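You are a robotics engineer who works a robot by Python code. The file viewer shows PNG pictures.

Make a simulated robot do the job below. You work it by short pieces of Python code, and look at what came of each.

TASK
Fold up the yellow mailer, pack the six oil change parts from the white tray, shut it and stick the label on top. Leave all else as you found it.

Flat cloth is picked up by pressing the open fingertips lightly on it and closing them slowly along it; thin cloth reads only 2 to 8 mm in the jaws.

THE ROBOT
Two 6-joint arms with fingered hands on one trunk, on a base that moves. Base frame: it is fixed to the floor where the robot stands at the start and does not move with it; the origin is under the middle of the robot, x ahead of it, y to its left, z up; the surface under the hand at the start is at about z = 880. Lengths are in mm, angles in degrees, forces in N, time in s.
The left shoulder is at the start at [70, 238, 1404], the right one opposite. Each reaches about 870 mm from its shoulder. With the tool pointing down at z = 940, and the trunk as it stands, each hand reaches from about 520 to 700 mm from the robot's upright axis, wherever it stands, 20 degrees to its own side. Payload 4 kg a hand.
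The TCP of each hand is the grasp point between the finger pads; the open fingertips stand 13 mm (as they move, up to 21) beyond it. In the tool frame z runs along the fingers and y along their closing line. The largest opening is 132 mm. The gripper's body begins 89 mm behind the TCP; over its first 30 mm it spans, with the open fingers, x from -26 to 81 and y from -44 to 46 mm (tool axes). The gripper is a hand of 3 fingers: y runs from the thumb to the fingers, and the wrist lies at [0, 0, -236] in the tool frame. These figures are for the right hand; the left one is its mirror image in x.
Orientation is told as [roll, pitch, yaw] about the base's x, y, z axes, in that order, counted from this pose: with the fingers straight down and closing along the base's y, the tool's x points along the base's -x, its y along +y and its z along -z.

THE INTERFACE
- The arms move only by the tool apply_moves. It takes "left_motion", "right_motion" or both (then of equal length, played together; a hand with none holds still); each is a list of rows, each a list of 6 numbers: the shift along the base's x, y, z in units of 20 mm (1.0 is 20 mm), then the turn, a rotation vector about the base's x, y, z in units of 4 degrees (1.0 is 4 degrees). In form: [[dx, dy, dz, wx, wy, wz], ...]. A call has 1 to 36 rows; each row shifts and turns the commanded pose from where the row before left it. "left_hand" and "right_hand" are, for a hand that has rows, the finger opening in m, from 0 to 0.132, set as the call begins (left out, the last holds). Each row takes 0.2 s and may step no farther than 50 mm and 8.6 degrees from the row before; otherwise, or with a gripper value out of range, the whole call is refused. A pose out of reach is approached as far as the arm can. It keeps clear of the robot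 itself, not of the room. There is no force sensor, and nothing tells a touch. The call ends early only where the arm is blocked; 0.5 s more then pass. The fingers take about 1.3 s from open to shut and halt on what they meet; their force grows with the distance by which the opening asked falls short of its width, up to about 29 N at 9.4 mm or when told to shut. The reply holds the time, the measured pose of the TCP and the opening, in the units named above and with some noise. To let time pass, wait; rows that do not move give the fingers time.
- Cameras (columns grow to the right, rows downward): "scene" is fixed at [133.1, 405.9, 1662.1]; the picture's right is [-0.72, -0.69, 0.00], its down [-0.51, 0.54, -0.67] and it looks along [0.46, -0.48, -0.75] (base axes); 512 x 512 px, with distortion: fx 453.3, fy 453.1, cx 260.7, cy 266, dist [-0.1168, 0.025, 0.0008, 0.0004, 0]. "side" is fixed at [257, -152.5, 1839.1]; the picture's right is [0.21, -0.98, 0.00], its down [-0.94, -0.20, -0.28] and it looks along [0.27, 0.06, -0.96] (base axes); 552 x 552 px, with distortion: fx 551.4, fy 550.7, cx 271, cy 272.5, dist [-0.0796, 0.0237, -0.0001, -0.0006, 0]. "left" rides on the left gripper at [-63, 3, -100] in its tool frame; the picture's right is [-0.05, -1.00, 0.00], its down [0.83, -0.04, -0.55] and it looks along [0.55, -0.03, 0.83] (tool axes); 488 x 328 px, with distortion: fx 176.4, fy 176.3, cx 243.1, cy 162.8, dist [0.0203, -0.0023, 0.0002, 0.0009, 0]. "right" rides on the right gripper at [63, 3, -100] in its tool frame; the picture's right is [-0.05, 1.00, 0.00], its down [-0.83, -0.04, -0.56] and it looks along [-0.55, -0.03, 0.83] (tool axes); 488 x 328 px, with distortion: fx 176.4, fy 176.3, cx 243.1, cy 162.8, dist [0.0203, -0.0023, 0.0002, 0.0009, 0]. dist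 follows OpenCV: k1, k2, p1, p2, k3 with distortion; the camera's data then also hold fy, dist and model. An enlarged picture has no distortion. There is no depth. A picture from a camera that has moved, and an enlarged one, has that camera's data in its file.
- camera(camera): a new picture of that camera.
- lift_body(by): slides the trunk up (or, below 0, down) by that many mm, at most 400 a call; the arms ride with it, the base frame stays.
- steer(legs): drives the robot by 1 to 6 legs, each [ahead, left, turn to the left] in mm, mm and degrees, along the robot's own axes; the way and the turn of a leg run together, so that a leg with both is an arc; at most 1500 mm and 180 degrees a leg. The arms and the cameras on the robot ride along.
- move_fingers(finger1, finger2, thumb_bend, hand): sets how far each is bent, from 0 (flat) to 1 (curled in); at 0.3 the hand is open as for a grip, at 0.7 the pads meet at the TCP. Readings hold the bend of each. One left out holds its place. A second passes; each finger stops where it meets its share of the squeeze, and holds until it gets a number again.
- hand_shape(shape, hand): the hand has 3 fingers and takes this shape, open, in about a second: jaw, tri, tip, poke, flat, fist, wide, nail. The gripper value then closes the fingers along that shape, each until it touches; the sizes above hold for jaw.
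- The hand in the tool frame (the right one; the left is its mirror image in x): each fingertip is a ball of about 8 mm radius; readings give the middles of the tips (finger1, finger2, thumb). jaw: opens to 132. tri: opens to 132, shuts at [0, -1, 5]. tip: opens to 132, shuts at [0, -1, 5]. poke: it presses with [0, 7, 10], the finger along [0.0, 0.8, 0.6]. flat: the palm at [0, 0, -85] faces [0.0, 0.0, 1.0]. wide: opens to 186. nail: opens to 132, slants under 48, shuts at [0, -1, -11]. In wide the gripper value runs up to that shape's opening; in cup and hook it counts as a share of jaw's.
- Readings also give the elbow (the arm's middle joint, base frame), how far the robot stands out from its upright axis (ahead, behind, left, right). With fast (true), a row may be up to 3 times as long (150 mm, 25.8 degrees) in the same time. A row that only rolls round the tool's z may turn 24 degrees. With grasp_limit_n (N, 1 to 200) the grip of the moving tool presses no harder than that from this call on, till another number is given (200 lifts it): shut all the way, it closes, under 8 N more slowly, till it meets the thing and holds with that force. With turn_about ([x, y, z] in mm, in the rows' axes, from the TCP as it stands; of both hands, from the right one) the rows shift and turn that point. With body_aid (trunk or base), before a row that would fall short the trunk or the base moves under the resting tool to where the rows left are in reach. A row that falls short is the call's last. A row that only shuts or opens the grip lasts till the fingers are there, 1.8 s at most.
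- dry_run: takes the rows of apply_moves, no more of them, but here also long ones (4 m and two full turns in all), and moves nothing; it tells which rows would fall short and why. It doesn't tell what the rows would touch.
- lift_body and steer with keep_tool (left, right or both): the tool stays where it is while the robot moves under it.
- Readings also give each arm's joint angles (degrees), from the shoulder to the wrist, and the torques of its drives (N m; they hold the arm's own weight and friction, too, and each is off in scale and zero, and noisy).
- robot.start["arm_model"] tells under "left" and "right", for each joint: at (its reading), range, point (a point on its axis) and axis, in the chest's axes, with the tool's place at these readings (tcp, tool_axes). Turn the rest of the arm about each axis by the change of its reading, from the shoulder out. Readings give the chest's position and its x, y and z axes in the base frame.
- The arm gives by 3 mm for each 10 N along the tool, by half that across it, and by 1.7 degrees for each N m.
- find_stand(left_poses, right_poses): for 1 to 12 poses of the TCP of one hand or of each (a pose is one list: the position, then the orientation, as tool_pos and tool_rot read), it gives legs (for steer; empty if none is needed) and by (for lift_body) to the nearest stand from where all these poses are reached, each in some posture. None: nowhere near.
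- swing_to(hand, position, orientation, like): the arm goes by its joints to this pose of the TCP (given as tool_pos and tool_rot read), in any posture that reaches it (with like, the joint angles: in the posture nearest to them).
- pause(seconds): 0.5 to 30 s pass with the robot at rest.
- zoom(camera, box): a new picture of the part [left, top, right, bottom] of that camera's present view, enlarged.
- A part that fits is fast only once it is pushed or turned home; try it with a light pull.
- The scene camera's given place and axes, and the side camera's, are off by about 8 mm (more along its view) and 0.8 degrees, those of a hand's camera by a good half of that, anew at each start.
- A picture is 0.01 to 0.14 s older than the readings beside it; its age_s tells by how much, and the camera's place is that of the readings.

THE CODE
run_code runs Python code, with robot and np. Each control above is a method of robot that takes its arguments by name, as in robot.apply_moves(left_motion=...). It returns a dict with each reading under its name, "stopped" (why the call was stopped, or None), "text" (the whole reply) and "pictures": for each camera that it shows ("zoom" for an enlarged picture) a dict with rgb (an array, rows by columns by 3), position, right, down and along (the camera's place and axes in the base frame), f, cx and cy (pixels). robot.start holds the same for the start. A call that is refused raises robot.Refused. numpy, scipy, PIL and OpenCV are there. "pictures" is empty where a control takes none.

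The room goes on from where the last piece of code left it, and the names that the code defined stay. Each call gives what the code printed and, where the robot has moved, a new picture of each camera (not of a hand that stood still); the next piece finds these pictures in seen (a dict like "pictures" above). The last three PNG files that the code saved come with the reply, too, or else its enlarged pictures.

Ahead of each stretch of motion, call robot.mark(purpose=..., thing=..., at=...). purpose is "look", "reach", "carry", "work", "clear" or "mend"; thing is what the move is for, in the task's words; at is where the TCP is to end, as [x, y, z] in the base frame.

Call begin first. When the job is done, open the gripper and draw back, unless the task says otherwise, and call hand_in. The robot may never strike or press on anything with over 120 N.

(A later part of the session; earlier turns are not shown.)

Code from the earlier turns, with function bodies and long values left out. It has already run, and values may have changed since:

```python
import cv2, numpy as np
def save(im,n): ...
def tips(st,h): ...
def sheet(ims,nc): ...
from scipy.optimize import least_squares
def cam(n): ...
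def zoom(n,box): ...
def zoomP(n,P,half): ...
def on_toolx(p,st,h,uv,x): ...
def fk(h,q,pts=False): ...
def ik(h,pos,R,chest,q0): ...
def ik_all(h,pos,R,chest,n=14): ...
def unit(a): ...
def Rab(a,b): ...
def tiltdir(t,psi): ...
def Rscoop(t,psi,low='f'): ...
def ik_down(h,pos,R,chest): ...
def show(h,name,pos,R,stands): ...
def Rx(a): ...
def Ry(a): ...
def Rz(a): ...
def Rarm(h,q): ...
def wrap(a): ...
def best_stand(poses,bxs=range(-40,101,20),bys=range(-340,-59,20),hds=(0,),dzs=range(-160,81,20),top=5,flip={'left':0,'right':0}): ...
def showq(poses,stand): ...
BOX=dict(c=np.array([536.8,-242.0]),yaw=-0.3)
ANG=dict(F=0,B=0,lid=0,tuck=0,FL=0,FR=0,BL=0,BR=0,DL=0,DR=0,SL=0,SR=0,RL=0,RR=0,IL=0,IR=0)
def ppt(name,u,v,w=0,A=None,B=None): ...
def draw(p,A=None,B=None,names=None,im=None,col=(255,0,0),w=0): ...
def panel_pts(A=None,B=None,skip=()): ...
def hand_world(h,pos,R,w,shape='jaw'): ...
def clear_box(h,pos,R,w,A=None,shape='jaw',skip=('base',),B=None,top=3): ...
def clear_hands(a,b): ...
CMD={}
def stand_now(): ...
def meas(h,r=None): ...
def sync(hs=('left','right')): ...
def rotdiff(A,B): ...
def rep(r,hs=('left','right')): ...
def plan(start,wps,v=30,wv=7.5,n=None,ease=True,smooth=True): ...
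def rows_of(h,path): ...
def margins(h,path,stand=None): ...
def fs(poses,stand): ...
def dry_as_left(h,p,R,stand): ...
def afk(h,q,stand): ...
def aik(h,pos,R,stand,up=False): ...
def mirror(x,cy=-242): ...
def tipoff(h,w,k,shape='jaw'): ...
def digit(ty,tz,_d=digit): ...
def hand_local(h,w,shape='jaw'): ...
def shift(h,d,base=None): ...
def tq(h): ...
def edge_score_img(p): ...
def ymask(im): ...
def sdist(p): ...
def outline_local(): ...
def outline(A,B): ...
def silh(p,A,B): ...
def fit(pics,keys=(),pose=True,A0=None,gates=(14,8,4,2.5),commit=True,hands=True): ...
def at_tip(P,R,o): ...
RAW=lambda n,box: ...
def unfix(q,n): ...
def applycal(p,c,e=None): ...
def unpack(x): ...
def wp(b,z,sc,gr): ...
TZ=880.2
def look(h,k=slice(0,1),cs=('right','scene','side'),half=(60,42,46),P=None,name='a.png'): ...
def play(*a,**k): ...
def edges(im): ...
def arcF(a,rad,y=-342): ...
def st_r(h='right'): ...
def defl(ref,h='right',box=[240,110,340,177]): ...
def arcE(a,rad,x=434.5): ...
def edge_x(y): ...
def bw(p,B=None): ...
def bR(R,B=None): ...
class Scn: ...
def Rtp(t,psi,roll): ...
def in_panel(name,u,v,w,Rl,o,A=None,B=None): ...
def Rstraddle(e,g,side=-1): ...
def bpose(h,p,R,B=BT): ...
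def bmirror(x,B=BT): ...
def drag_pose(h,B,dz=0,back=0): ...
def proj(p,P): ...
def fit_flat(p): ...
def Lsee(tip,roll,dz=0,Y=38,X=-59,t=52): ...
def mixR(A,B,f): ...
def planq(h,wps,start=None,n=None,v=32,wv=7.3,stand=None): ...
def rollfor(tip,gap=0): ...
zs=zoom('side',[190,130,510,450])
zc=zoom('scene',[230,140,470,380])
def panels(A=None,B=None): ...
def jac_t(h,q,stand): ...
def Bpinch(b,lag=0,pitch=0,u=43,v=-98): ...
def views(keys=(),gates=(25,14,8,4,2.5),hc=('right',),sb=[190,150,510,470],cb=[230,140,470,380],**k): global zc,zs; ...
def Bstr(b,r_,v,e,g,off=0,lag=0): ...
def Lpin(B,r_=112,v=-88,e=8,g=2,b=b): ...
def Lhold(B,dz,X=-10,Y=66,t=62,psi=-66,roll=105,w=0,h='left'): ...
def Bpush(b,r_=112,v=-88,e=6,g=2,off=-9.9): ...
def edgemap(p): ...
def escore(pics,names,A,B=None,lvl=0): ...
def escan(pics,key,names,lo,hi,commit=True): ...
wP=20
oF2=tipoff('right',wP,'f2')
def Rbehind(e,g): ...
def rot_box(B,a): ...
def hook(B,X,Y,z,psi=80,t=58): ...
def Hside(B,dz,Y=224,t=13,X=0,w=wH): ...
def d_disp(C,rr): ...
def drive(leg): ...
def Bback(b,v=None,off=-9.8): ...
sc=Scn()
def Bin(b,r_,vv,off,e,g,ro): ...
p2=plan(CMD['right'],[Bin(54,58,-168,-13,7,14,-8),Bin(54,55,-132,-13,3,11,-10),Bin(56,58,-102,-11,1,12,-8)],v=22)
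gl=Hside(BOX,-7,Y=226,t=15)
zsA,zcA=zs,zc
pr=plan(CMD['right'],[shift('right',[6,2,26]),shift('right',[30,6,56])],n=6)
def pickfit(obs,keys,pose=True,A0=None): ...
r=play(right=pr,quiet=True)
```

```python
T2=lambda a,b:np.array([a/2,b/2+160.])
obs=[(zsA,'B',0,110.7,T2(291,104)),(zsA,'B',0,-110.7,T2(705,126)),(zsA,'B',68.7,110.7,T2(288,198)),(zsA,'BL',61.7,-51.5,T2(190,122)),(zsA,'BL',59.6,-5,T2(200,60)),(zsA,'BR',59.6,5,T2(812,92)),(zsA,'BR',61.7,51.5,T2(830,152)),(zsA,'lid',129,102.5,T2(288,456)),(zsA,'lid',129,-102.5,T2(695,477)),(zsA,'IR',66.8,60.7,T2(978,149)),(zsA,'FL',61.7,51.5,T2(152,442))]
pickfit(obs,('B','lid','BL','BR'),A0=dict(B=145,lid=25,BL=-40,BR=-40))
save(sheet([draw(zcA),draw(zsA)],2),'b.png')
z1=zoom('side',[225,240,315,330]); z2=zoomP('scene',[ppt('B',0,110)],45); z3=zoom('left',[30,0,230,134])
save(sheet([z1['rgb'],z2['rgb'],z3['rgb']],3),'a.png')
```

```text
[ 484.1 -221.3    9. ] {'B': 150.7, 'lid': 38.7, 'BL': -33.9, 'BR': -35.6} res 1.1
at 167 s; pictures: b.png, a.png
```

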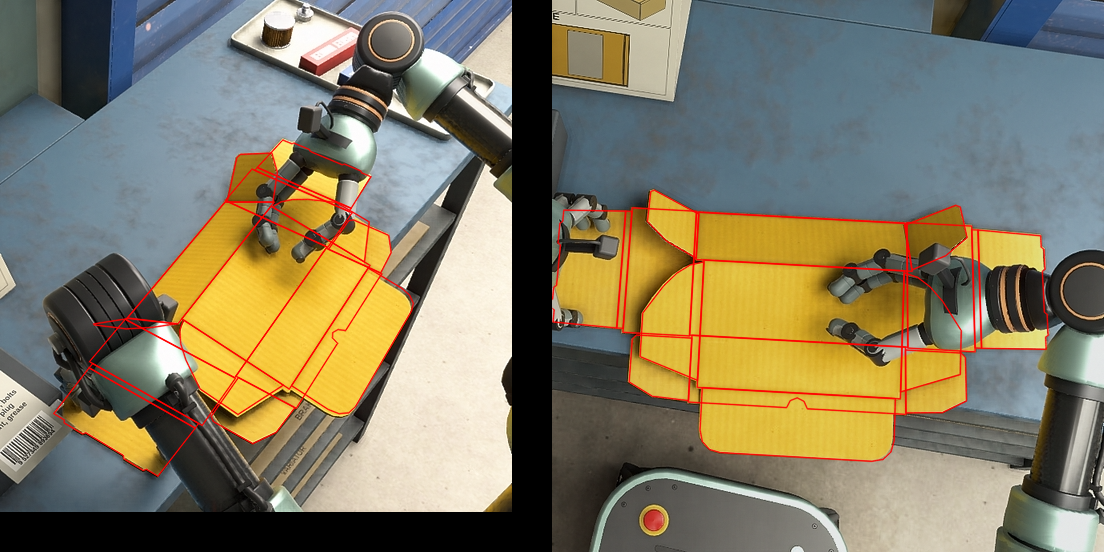

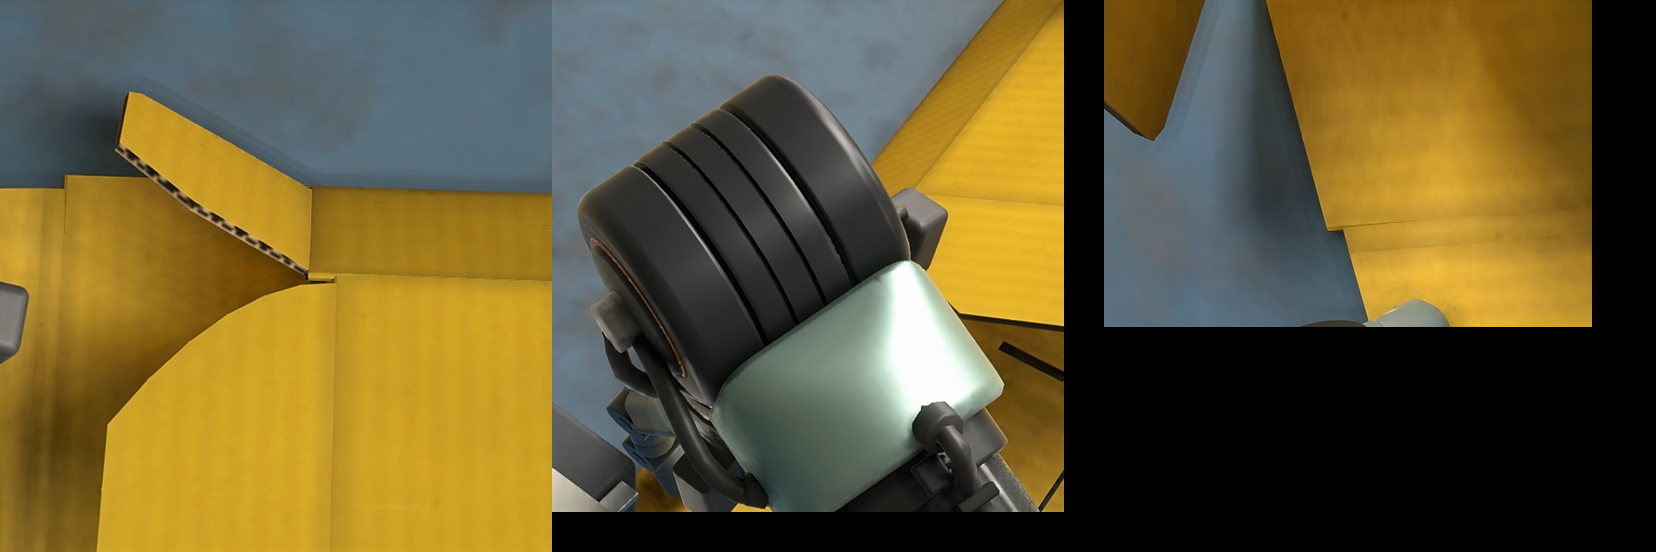

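```python
ANG.update(B=122,lid=28,BL=-30,BR=-30); BOX.update(c=np.array([486,-222.]),yaw=10)
fit([zs,zc],keys=(),gates=(8,4,2.5)); 
pn=panels(dict(B=90))['B']; f2=tips(r,'right')[1]; loc=Rz(BOX['yaw']).T@(f2-np.r_[BOX['c'],TZ]); print(loc, np.degrees(np.arctan2(loc[2],loc[0]-66.5)),np.hypot(loc[2],loc[0]-66.5))
def Brel(b,r_,vv,e,g): return in_panel('B',r_,vv,-9.8,Rbehind(e,g),oF2,dict(B=b))
wps=[Brel(115,95,-55,-26,5),Brel(95,88,-75,-12,8),Brel(76,78,-92,-2,12)]
pr=plan(CMD['right'],wps,v=16,wv=6); print(margins('right',pr),[round(margins('right',[x])[0]) for x in pr])
save(sheet([draw(zc),draw(zs)],2),'a.png')
```

```text
box [ 490.99 -221.07   10.09] {} n 486 rms 1.05
[ -3.45 -45.4   82.81] 130.18536235872068 108.40036336638877
(-5.7, array([4., 1., 9., 2., 2., 5.])) [3, 2, 0, -1, -2, -3, -3, -4, -4, -4, -2, 0, 2, 2, 0, -1, -3, -5, -6]
at 167 s; pictures: a.png
```

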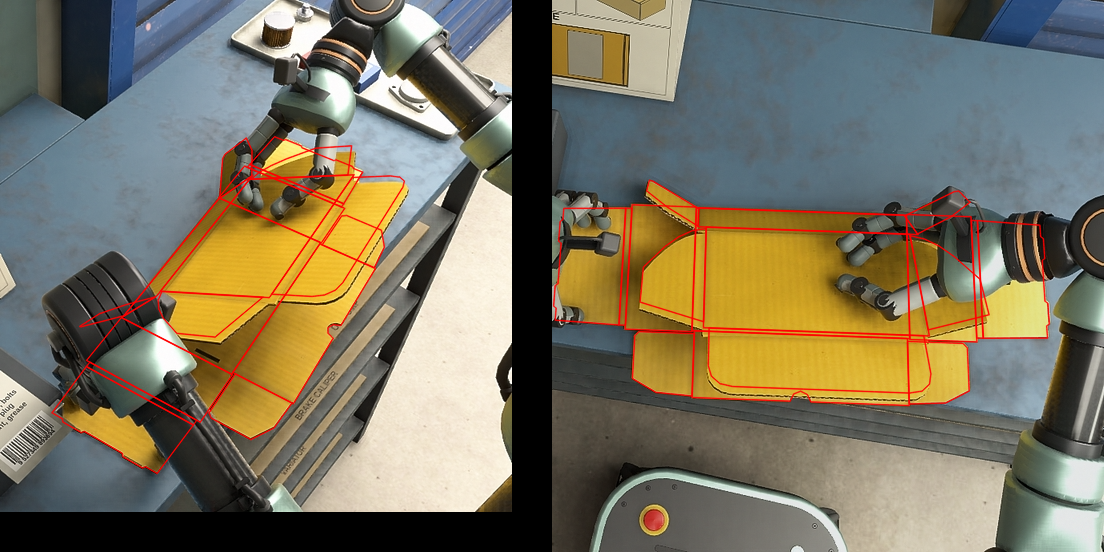

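```python
def Lrel(b,l,u,vv,e,g): return in_panel('lid',u,vv,-9.8,Rbehind(e,g),oF2,dict(B=b,lid=l))
wps=[Lrel(112,27,42,-58,-22,0),Lrel(96,23,36,-72,-12,0),Lrel(80,19,30,-85,-5,2),Lrel(72,17,28,-88,-2,3)]
pr=plan(CMD['right'],wps,v=14,wv=6); print(margins('right',pr),[round(margins('right',[x])[0]) for x in pr])
print(Scn(dict(B=80,lid=19)).d('right',*wps[2],wP,ex=('f2tip',),names=True))
r=play(right=pr,quiet=True); st_r('right')
ANG.update(B=82,lid=19,BL=-20,BR=-20); views(('B','lid','BL'))
```

```text
(-3.7, array([ 6.,  1., 12.,  4.,  2.,  4.])) [4, 3, 2, 1, 0, -1, -1, 0, 1, 2, 3, 4, 5, 3, 0, -2, -4]
('f2-DR', -0.2, 'f2-table', 67.5)
Traceback (most recent call last):
  File "code93", line 6, in <module>
    r=play(right=pr,quiet=True); st_r('right')
  File "code36", line 7, in play
    with contextlib.redirect_stdout(b): r=_p2(*a,**k)
                                          ~~~^^^^^^^^
  File "code34", line 12, in play
    if not t.startswith('every row is in reach'): raise RuntimeError(t[:500])
                                                  ^^^^^^^^^^^^^^^^^^^^^^^^^^^
RuntimeError: right hand would fall short: row 6 (row 6: joint 5 at its end (1 is at the shoulder); short by 4.0 mm and 3.0 degrees; the last pose is in reach with the trunk moved by -150.0 mm; with body_aid the robot looks for a place from which the rows are in reach)
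right fingertips at the last pose, as now bent (base frame): [[624.0, -284.0, 974.0], [601.0, -289.0, 976.0], [613.0, -285.0, 1011.0]]
at 167 s; pictures: scene, side
```

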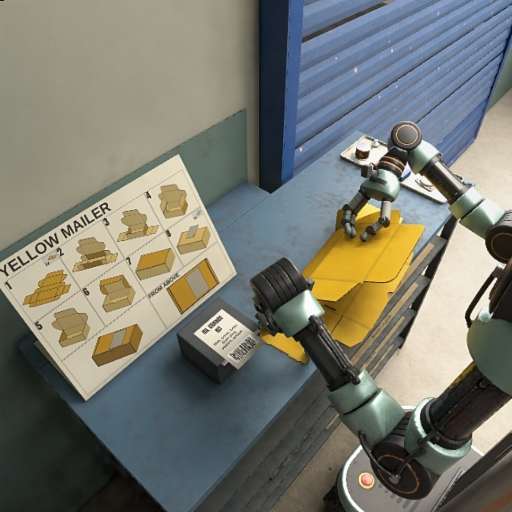

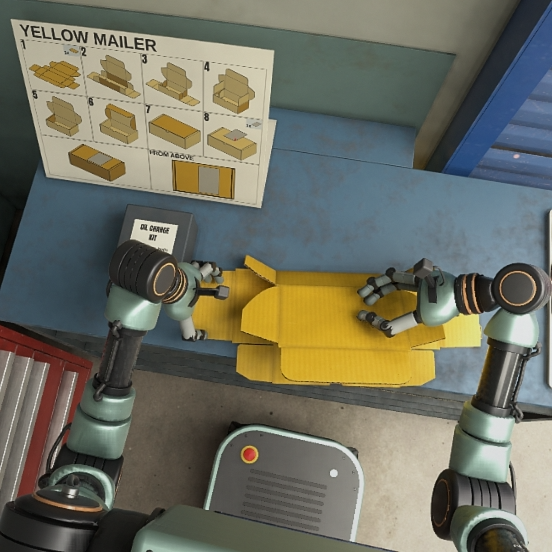

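```python
wps=[Lrel(114,28,36,-60,-15,-3),Lrel(97,23,30,-74,-8,-3),Lrel(82,19,25,-86,-2,0),Lrel(75,17,22,-92,1,2)]
pr=plan(CMD['right'],wps,v=14,wv=6); print(margins('right',pr),[round(margins('right',[x])[0]) for x in pr])
r=play(right=pr,quiet=True); st_r('right')
ANG.update(B=82,lid=19,BL=-20,BR=-20); views(('B','lid','BL'))
```

```text
(1.4, array([3., 2., 7., 6., 2., 3.])) [4, 4, 4, 4, 3, 2, 2, 2, 3, 3, 4, 5, 6, 5, 3, 2, 1]
err [-3.3  0.3 -2.8] tips [[12.2, 17.9, 5.3], [-12.4, 18.1, 4.9], [-0.3, -19.4, 3.6]] w 20.1 world [[619.5, -290.7, 968.8], [595.3, -294.9, 967.7], [605.8, -293.2, 1005.6]] tq [19.38  1.65  5.36  0.44 -0.27  0.22]
box [ 490.43 -221.75   10.22] {'B': (107.8, 0), 'lid': (-5.3, 0), 'BL': (-30.9, 36)} n 516 rms 0.98
at 170 s; pictures: scene, right, side, a.png
```

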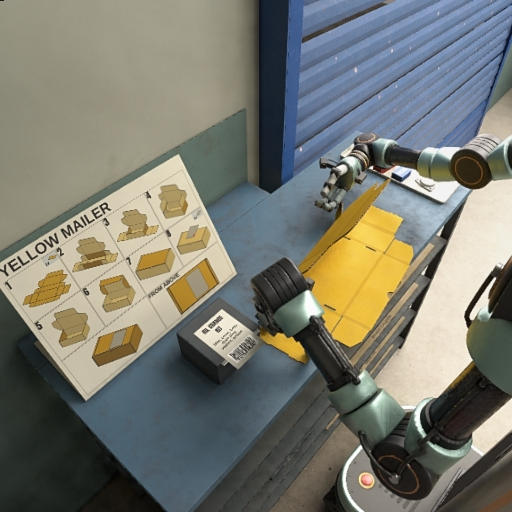

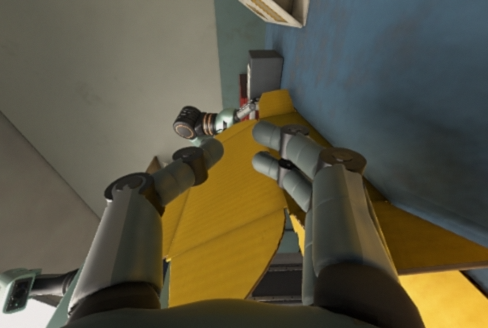

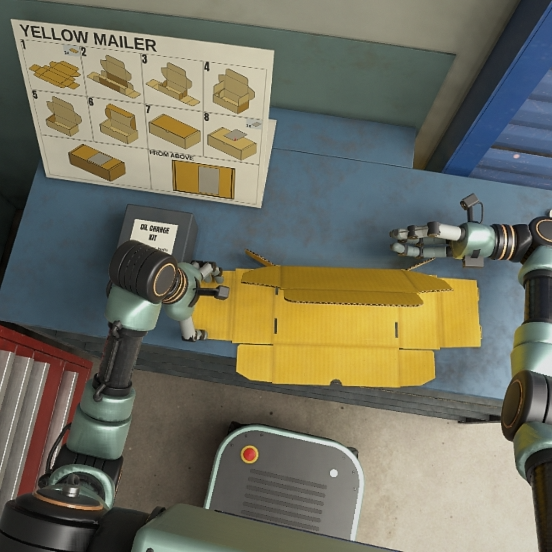

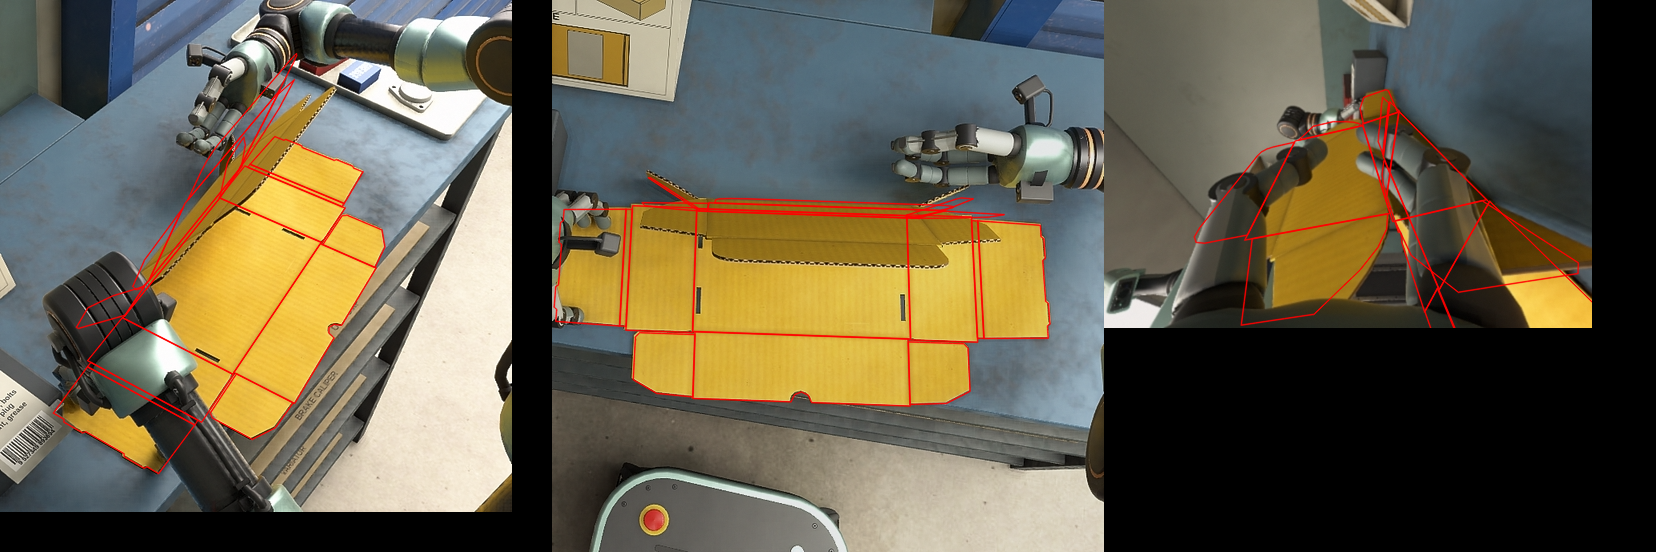

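```python
from scipy.optimize import minimize
def eopt(pics,keys,names,A0=None,step=2,commit=True):
    A={**(A0 or {})}; x=np.array([A.get(k,ANG[k]) for k in keys],float)
    for lvl in (1,0):
        s=minimize(lambda x:-escore(pics,names,{**A,**dict(zip(keys,x))},lvl=lvl),x,method='Nelder-Mead',options=dict(initial_simplex=np.vstack([x,x+np.eye(len(x))*(step if lvl else step/2)]),xatol=0.1,fatol=1e-3)); x=s.x
    print(dict(zip(keys,np.round(x,1).tolist())),round(-s.fun,2))
    if commit: ANG.update(A); ANG.update(dict(zip(keys,x)))
zr=cam('right')
pickfit([(zs,'DL',59.5,-101.5,(89,226)),(zs,'DR',59.5,101.5,(448,239)),(zs,'BL',61.7,-51.5,(97,172)),(zc,'DR',59.5,101.5,(309,96)),(zs,'tuck',63,0,(278,263))],('B','lid','BL'),pose=False,A0=dict(B=100,lid=20))
eopt([zs,zc],('B','lid','BL','BR'),['tuck','DL','DR','BL','BR'],dict(BR=-30))
save(sheet([draw(zc),draw(zs),draw(zr)],3),'a.png')
```

```text
[ 490.4 -221.8   10.2] {'B': 99.6, 'lid': 21.1, 'BL': -30.0} res 4.6
{'B': 97.7, 'lid': 24.0, 'BL': -28.2, 'BR': -25.3} 0.65
at 170 s; pictures: a.png
```

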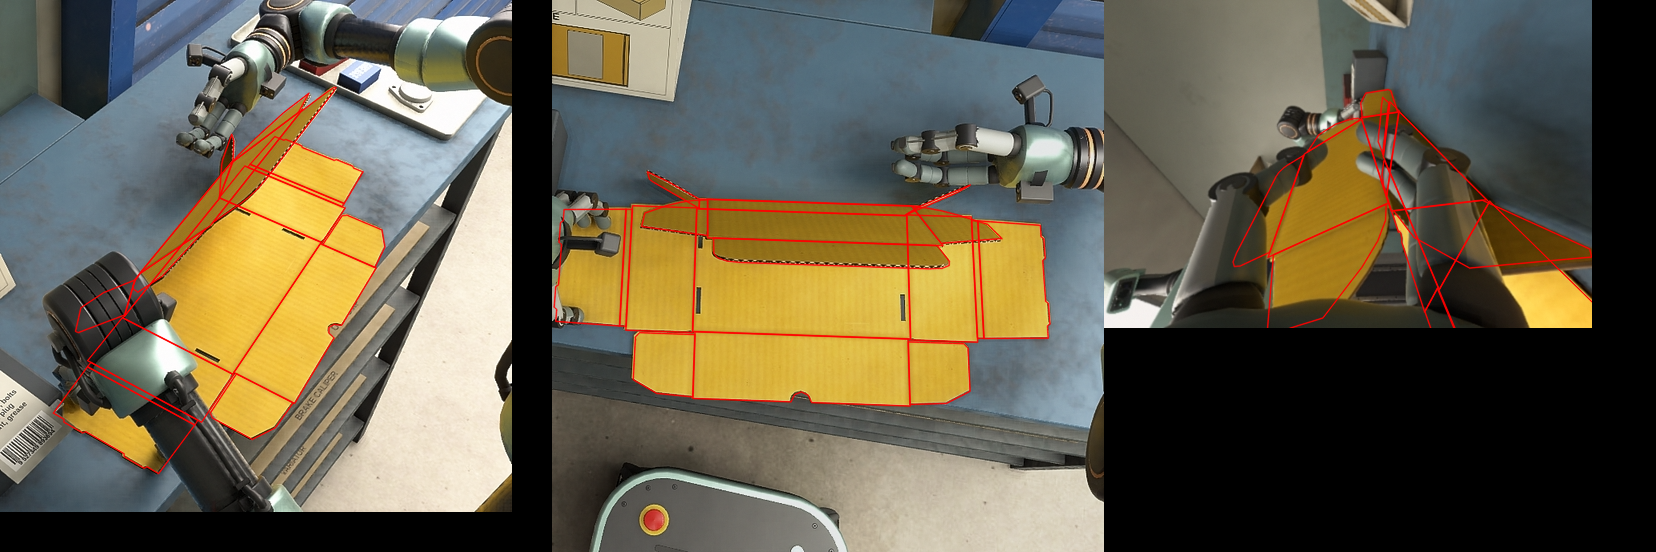

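```python
import inspect
names=[k for k,v in globals().items() if callable(v) and getattr(v,'__module__',None) in ('__main__',None,'builtins') and not k.startswith('_')]
print(names)
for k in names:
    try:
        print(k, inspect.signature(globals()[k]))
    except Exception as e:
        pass
s=cam('side'); c=cam('scene')
from PIL import Image
im=Image.new('RGB',(552+512,552))
im.paste(Image.fromarray(s['rgb']),(0,0)); im.paste(Image.fromarray(c['rgb']),(552,0)); im.save('a.png')
print(BOX,ANG)
```

```text
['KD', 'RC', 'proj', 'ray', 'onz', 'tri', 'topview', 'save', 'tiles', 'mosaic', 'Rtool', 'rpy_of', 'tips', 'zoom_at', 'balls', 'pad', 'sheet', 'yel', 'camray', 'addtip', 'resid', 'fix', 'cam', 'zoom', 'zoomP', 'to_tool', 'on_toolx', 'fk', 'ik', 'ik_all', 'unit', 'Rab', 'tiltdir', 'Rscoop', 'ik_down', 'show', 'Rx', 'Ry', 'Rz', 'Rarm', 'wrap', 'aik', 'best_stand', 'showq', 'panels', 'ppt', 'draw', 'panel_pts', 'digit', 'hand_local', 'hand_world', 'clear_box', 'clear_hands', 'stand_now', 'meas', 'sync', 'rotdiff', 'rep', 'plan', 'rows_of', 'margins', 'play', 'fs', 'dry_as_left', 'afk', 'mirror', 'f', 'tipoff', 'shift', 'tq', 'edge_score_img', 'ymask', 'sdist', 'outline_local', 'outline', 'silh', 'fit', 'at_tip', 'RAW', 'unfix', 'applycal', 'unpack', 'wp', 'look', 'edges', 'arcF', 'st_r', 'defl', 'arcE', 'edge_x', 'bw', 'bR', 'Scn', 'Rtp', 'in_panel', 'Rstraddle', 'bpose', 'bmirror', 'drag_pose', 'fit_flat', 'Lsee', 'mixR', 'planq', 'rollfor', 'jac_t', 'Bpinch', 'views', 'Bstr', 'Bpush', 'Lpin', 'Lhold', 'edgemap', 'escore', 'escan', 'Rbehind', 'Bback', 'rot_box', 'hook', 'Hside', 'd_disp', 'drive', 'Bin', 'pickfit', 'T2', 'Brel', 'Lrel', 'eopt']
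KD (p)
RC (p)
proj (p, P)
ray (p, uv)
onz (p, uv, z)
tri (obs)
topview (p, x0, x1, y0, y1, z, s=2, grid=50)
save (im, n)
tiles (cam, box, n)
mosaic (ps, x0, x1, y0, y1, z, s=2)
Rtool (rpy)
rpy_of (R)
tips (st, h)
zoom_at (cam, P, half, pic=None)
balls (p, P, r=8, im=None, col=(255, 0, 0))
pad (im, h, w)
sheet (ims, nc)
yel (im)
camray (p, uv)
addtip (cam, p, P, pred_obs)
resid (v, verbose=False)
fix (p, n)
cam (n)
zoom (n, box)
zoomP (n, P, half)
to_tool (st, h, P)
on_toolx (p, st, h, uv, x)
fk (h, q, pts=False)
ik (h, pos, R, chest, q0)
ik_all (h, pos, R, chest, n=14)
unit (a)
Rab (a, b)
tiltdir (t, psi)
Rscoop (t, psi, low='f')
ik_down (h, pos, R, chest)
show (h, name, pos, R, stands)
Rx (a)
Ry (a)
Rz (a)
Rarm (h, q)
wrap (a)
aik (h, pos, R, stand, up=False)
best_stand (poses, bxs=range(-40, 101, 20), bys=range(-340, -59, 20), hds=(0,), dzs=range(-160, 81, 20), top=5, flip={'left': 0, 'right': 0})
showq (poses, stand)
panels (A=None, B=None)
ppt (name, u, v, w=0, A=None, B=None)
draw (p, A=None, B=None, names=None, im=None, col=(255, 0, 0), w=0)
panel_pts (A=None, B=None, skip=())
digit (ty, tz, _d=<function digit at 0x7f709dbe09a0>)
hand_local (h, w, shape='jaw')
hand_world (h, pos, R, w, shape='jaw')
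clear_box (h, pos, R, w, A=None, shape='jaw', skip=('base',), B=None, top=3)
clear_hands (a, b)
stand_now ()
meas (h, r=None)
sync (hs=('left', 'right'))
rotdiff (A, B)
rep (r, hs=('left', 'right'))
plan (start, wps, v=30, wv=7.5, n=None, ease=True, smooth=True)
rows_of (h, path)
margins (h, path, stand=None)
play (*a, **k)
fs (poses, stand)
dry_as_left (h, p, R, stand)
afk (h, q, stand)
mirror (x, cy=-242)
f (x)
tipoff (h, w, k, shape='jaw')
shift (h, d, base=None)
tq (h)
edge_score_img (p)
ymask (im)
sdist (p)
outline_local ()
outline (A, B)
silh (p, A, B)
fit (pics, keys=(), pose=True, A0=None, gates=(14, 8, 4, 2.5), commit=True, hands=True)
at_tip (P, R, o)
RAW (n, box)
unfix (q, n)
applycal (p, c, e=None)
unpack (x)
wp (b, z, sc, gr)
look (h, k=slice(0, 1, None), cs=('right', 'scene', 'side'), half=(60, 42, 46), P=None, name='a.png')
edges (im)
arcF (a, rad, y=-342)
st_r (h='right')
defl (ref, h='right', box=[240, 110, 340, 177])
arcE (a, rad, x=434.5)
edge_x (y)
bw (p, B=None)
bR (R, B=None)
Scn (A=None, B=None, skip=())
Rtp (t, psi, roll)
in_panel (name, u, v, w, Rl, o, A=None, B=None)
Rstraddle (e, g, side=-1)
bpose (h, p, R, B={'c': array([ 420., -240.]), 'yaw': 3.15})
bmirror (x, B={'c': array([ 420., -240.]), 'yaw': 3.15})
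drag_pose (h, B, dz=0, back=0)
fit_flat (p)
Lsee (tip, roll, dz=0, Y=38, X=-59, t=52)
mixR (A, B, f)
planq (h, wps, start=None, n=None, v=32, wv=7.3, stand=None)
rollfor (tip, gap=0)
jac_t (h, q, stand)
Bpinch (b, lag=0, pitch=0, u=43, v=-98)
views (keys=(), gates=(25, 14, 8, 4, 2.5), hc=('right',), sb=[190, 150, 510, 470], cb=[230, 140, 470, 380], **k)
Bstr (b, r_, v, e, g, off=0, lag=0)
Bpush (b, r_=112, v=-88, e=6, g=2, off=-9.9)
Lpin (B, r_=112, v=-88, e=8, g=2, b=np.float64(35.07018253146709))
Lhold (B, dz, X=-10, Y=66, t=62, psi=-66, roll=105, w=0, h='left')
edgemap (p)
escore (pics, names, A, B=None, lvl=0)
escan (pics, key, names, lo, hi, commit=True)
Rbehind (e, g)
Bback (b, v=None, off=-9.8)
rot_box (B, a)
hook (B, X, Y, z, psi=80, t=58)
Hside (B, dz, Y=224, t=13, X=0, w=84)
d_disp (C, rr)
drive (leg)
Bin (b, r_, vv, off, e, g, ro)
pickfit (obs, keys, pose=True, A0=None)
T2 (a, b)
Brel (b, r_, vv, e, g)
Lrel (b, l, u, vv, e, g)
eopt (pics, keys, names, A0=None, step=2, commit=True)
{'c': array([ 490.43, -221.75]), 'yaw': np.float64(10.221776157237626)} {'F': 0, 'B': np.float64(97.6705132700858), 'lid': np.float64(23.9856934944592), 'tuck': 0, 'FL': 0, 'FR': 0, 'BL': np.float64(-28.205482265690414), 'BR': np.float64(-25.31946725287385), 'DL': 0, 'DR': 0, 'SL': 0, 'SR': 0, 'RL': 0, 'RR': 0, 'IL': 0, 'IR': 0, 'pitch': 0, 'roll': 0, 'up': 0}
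at 170 s; pictures: a.png
```

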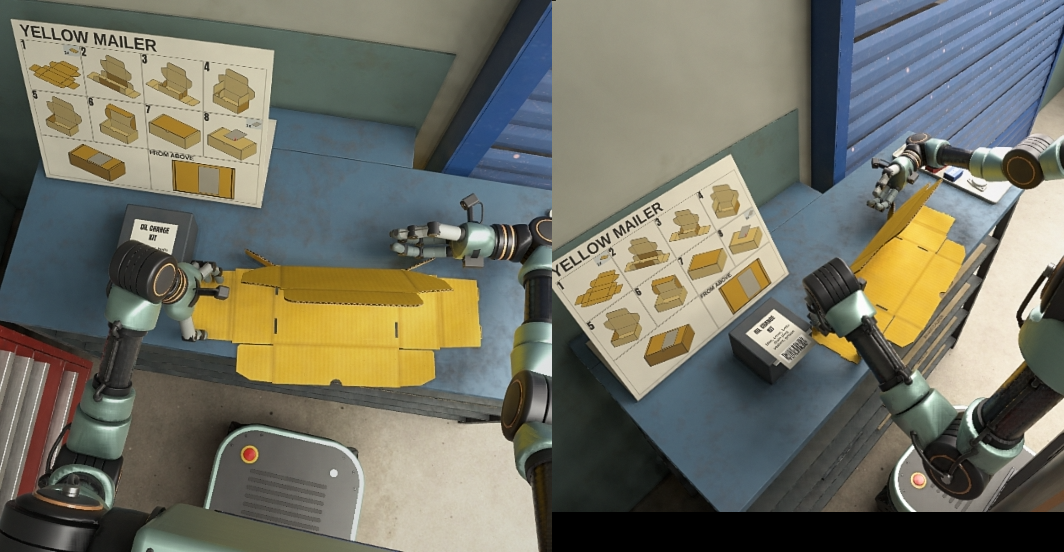

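```python
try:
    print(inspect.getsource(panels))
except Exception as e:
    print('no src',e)
import dis
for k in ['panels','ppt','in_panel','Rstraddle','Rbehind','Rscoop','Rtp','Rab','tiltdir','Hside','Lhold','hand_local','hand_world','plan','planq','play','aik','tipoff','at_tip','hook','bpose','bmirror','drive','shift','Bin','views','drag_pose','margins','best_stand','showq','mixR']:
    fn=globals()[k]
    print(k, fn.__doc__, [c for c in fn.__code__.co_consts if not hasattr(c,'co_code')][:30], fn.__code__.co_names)
P=panels()
print(type(P))
for k,v in P.items(): print(k,v)
print(CMD)
```

```text
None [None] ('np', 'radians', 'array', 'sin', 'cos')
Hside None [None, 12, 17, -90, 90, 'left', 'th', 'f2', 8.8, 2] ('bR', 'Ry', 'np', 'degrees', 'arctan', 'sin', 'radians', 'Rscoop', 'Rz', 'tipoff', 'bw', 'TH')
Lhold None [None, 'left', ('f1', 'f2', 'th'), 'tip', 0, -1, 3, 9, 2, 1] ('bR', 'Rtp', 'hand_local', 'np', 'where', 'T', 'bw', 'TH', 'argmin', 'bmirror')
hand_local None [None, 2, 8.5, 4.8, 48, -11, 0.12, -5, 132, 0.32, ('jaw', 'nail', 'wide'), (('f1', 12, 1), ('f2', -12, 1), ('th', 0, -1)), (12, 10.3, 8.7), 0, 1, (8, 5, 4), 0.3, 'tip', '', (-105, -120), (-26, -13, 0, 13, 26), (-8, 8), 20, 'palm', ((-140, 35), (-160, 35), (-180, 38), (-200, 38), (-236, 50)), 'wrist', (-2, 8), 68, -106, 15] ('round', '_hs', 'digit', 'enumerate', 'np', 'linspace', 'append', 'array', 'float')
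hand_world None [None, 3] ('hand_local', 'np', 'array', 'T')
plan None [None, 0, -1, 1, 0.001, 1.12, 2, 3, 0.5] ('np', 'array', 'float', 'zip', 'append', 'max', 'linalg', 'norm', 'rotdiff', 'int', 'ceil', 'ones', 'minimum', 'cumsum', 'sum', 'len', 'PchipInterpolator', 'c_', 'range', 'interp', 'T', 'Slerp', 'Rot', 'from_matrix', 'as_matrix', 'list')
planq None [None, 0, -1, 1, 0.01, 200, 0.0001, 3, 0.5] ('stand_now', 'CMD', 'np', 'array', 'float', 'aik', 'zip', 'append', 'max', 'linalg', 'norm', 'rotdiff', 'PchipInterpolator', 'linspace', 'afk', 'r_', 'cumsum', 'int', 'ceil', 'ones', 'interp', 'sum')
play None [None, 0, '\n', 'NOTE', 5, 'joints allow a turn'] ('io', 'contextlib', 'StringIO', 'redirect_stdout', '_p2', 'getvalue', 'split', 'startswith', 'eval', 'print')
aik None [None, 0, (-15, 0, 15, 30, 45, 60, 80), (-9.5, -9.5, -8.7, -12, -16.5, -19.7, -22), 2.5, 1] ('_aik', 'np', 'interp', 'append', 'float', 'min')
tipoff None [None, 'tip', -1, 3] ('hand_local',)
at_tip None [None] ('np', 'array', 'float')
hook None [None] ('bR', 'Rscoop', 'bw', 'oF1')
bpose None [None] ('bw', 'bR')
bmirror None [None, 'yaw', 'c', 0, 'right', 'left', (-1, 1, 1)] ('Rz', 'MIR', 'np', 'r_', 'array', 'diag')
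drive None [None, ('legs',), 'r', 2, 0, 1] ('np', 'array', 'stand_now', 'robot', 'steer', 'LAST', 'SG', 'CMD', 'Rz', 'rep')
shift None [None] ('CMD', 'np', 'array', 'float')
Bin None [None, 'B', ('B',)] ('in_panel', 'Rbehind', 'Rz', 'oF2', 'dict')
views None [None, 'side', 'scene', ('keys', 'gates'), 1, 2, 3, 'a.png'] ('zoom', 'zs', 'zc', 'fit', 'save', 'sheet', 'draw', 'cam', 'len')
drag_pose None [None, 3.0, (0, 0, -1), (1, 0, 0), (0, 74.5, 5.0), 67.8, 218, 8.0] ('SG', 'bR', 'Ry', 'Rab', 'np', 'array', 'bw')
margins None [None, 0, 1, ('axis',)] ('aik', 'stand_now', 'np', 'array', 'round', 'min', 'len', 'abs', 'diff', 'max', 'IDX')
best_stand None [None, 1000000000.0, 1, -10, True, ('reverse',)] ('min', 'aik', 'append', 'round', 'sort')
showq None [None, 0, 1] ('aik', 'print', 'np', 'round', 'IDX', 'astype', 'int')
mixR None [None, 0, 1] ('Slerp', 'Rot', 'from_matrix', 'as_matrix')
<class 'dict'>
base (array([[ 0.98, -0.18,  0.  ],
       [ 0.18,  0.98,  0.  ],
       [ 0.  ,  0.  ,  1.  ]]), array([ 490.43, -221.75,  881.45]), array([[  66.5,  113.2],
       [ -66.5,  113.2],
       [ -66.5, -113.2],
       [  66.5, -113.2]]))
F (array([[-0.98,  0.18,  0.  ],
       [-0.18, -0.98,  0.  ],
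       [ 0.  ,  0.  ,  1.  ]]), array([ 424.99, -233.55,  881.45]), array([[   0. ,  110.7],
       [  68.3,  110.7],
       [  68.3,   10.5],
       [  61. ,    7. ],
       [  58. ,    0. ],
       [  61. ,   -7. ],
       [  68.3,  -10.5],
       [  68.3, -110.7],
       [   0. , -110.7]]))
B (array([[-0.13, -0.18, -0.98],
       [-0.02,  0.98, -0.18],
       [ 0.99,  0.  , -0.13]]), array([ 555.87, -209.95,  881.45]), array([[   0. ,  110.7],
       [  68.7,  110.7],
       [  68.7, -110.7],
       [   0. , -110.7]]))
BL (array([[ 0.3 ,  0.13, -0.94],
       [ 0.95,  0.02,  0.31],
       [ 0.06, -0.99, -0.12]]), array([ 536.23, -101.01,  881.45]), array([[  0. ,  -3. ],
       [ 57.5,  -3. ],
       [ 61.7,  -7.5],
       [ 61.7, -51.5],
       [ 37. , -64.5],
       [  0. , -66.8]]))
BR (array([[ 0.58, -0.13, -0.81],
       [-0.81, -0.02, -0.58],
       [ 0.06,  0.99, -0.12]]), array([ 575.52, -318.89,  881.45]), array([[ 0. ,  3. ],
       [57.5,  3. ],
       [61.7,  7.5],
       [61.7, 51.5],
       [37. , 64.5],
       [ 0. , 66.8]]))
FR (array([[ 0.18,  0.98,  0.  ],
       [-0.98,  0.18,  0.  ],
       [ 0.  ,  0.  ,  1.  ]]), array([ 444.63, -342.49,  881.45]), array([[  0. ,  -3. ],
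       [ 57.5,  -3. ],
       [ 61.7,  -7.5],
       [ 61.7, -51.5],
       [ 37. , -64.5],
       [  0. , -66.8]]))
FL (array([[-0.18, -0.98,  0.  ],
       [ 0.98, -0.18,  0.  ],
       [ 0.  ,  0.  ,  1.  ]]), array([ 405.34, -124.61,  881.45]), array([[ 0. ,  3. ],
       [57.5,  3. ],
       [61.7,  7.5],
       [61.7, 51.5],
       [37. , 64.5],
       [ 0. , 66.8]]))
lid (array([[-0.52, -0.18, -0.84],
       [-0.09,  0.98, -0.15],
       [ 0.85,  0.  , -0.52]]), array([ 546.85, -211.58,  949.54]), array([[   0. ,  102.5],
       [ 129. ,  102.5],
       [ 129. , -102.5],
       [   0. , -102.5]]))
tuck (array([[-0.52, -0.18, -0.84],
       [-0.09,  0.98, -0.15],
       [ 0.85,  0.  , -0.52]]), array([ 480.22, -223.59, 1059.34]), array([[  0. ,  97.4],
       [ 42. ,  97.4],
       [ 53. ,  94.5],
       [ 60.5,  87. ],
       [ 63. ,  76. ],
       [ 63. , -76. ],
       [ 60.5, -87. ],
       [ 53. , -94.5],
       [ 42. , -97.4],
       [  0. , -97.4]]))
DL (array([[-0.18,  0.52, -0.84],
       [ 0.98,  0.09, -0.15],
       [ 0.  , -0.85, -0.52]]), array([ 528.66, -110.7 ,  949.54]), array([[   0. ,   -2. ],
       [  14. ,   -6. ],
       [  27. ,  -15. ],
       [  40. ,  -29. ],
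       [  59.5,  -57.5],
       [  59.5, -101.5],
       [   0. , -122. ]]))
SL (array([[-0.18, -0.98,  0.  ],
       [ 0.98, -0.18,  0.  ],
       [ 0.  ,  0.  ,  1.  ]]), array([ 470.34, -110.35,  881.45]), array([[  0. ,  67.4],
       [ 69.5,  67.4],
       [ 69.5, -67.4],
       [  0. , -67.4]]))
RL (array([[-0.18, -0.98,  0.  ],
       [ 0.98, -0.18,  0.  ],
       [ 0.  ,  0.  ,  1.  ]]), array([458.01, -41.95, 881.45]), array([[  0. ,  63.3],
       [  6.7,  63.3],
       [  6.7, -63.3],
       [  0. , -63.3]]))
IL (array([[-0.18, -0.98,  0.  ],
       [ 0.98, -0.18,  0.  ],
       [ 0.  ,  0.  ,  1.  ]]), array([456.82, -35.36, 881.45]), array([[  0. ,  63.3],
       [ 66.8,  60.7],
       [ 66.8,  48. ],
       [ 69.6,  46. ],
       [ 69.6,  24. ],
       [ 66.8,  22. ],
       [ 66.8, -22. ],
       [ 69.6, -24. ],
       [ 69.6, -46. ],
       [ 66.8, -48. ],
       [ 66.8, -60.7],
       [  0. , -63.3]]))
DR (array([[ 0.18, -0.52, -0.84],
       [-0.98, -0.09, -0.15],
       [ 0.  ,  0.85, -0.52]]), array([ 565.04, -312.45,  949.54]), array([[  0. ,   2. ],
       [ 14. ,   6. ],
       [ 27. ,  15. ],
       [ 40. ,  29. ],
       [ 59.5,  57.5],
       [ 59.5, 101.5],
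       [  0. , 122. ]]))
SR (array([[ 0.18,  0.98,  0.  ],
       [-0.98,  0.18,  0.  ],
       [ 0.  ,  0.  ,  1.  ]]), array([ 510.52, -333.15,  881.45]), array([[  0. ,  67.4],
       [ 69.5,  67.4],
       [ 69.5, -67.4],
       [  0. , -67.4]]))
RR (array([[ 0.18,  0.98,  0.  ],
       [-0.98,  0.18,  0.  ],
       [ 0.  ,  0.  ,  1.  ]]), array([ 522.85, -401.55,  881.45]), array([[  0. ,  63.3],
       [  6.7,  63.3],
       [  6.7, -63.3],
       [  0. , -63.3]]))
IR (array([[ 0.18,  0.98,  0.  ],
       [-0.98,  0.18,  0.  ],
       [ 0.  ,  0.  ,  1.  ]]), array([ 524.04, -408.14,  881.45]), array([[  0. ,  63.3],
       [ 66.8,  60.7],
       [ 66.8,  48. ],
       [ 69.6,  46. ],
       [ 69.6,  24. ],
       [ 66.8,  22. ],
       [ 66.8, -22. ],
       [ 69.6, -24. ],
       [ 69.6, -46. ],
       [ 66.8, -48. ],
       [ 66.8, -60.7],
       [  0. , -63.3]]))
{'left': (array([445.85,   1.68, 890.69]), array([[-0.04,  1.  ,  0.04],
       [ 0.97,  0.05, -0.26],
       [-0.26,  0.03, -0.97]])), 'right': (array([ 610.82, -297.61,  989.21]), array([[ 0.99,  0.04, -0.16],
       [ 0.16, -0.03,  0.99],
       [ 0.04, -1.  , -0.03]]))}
at 170 s; pictures: none, as the robot has not moved
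```

```python
z1=zoom('side',[10,20,280,220]); z2=zoom('side',[190,170,500,420]); 
Image.fromarray(z1['rgb']).resize((z1['rgb'].shape[1]*2,z1['rgb'].shape[0]*2),Image.LANCZOS).save('a.png'); Image.fromarray(z2['rgb']).resize((z2['rgb'].shape[1]*2,z2['rgb'].shape[0]*2),Image.LANCZOS).save('b.png')
print(z1['rgb'].shape)
```

```text
(552, 552, 3)
at 170 s; pictures: a.png, b.png
```

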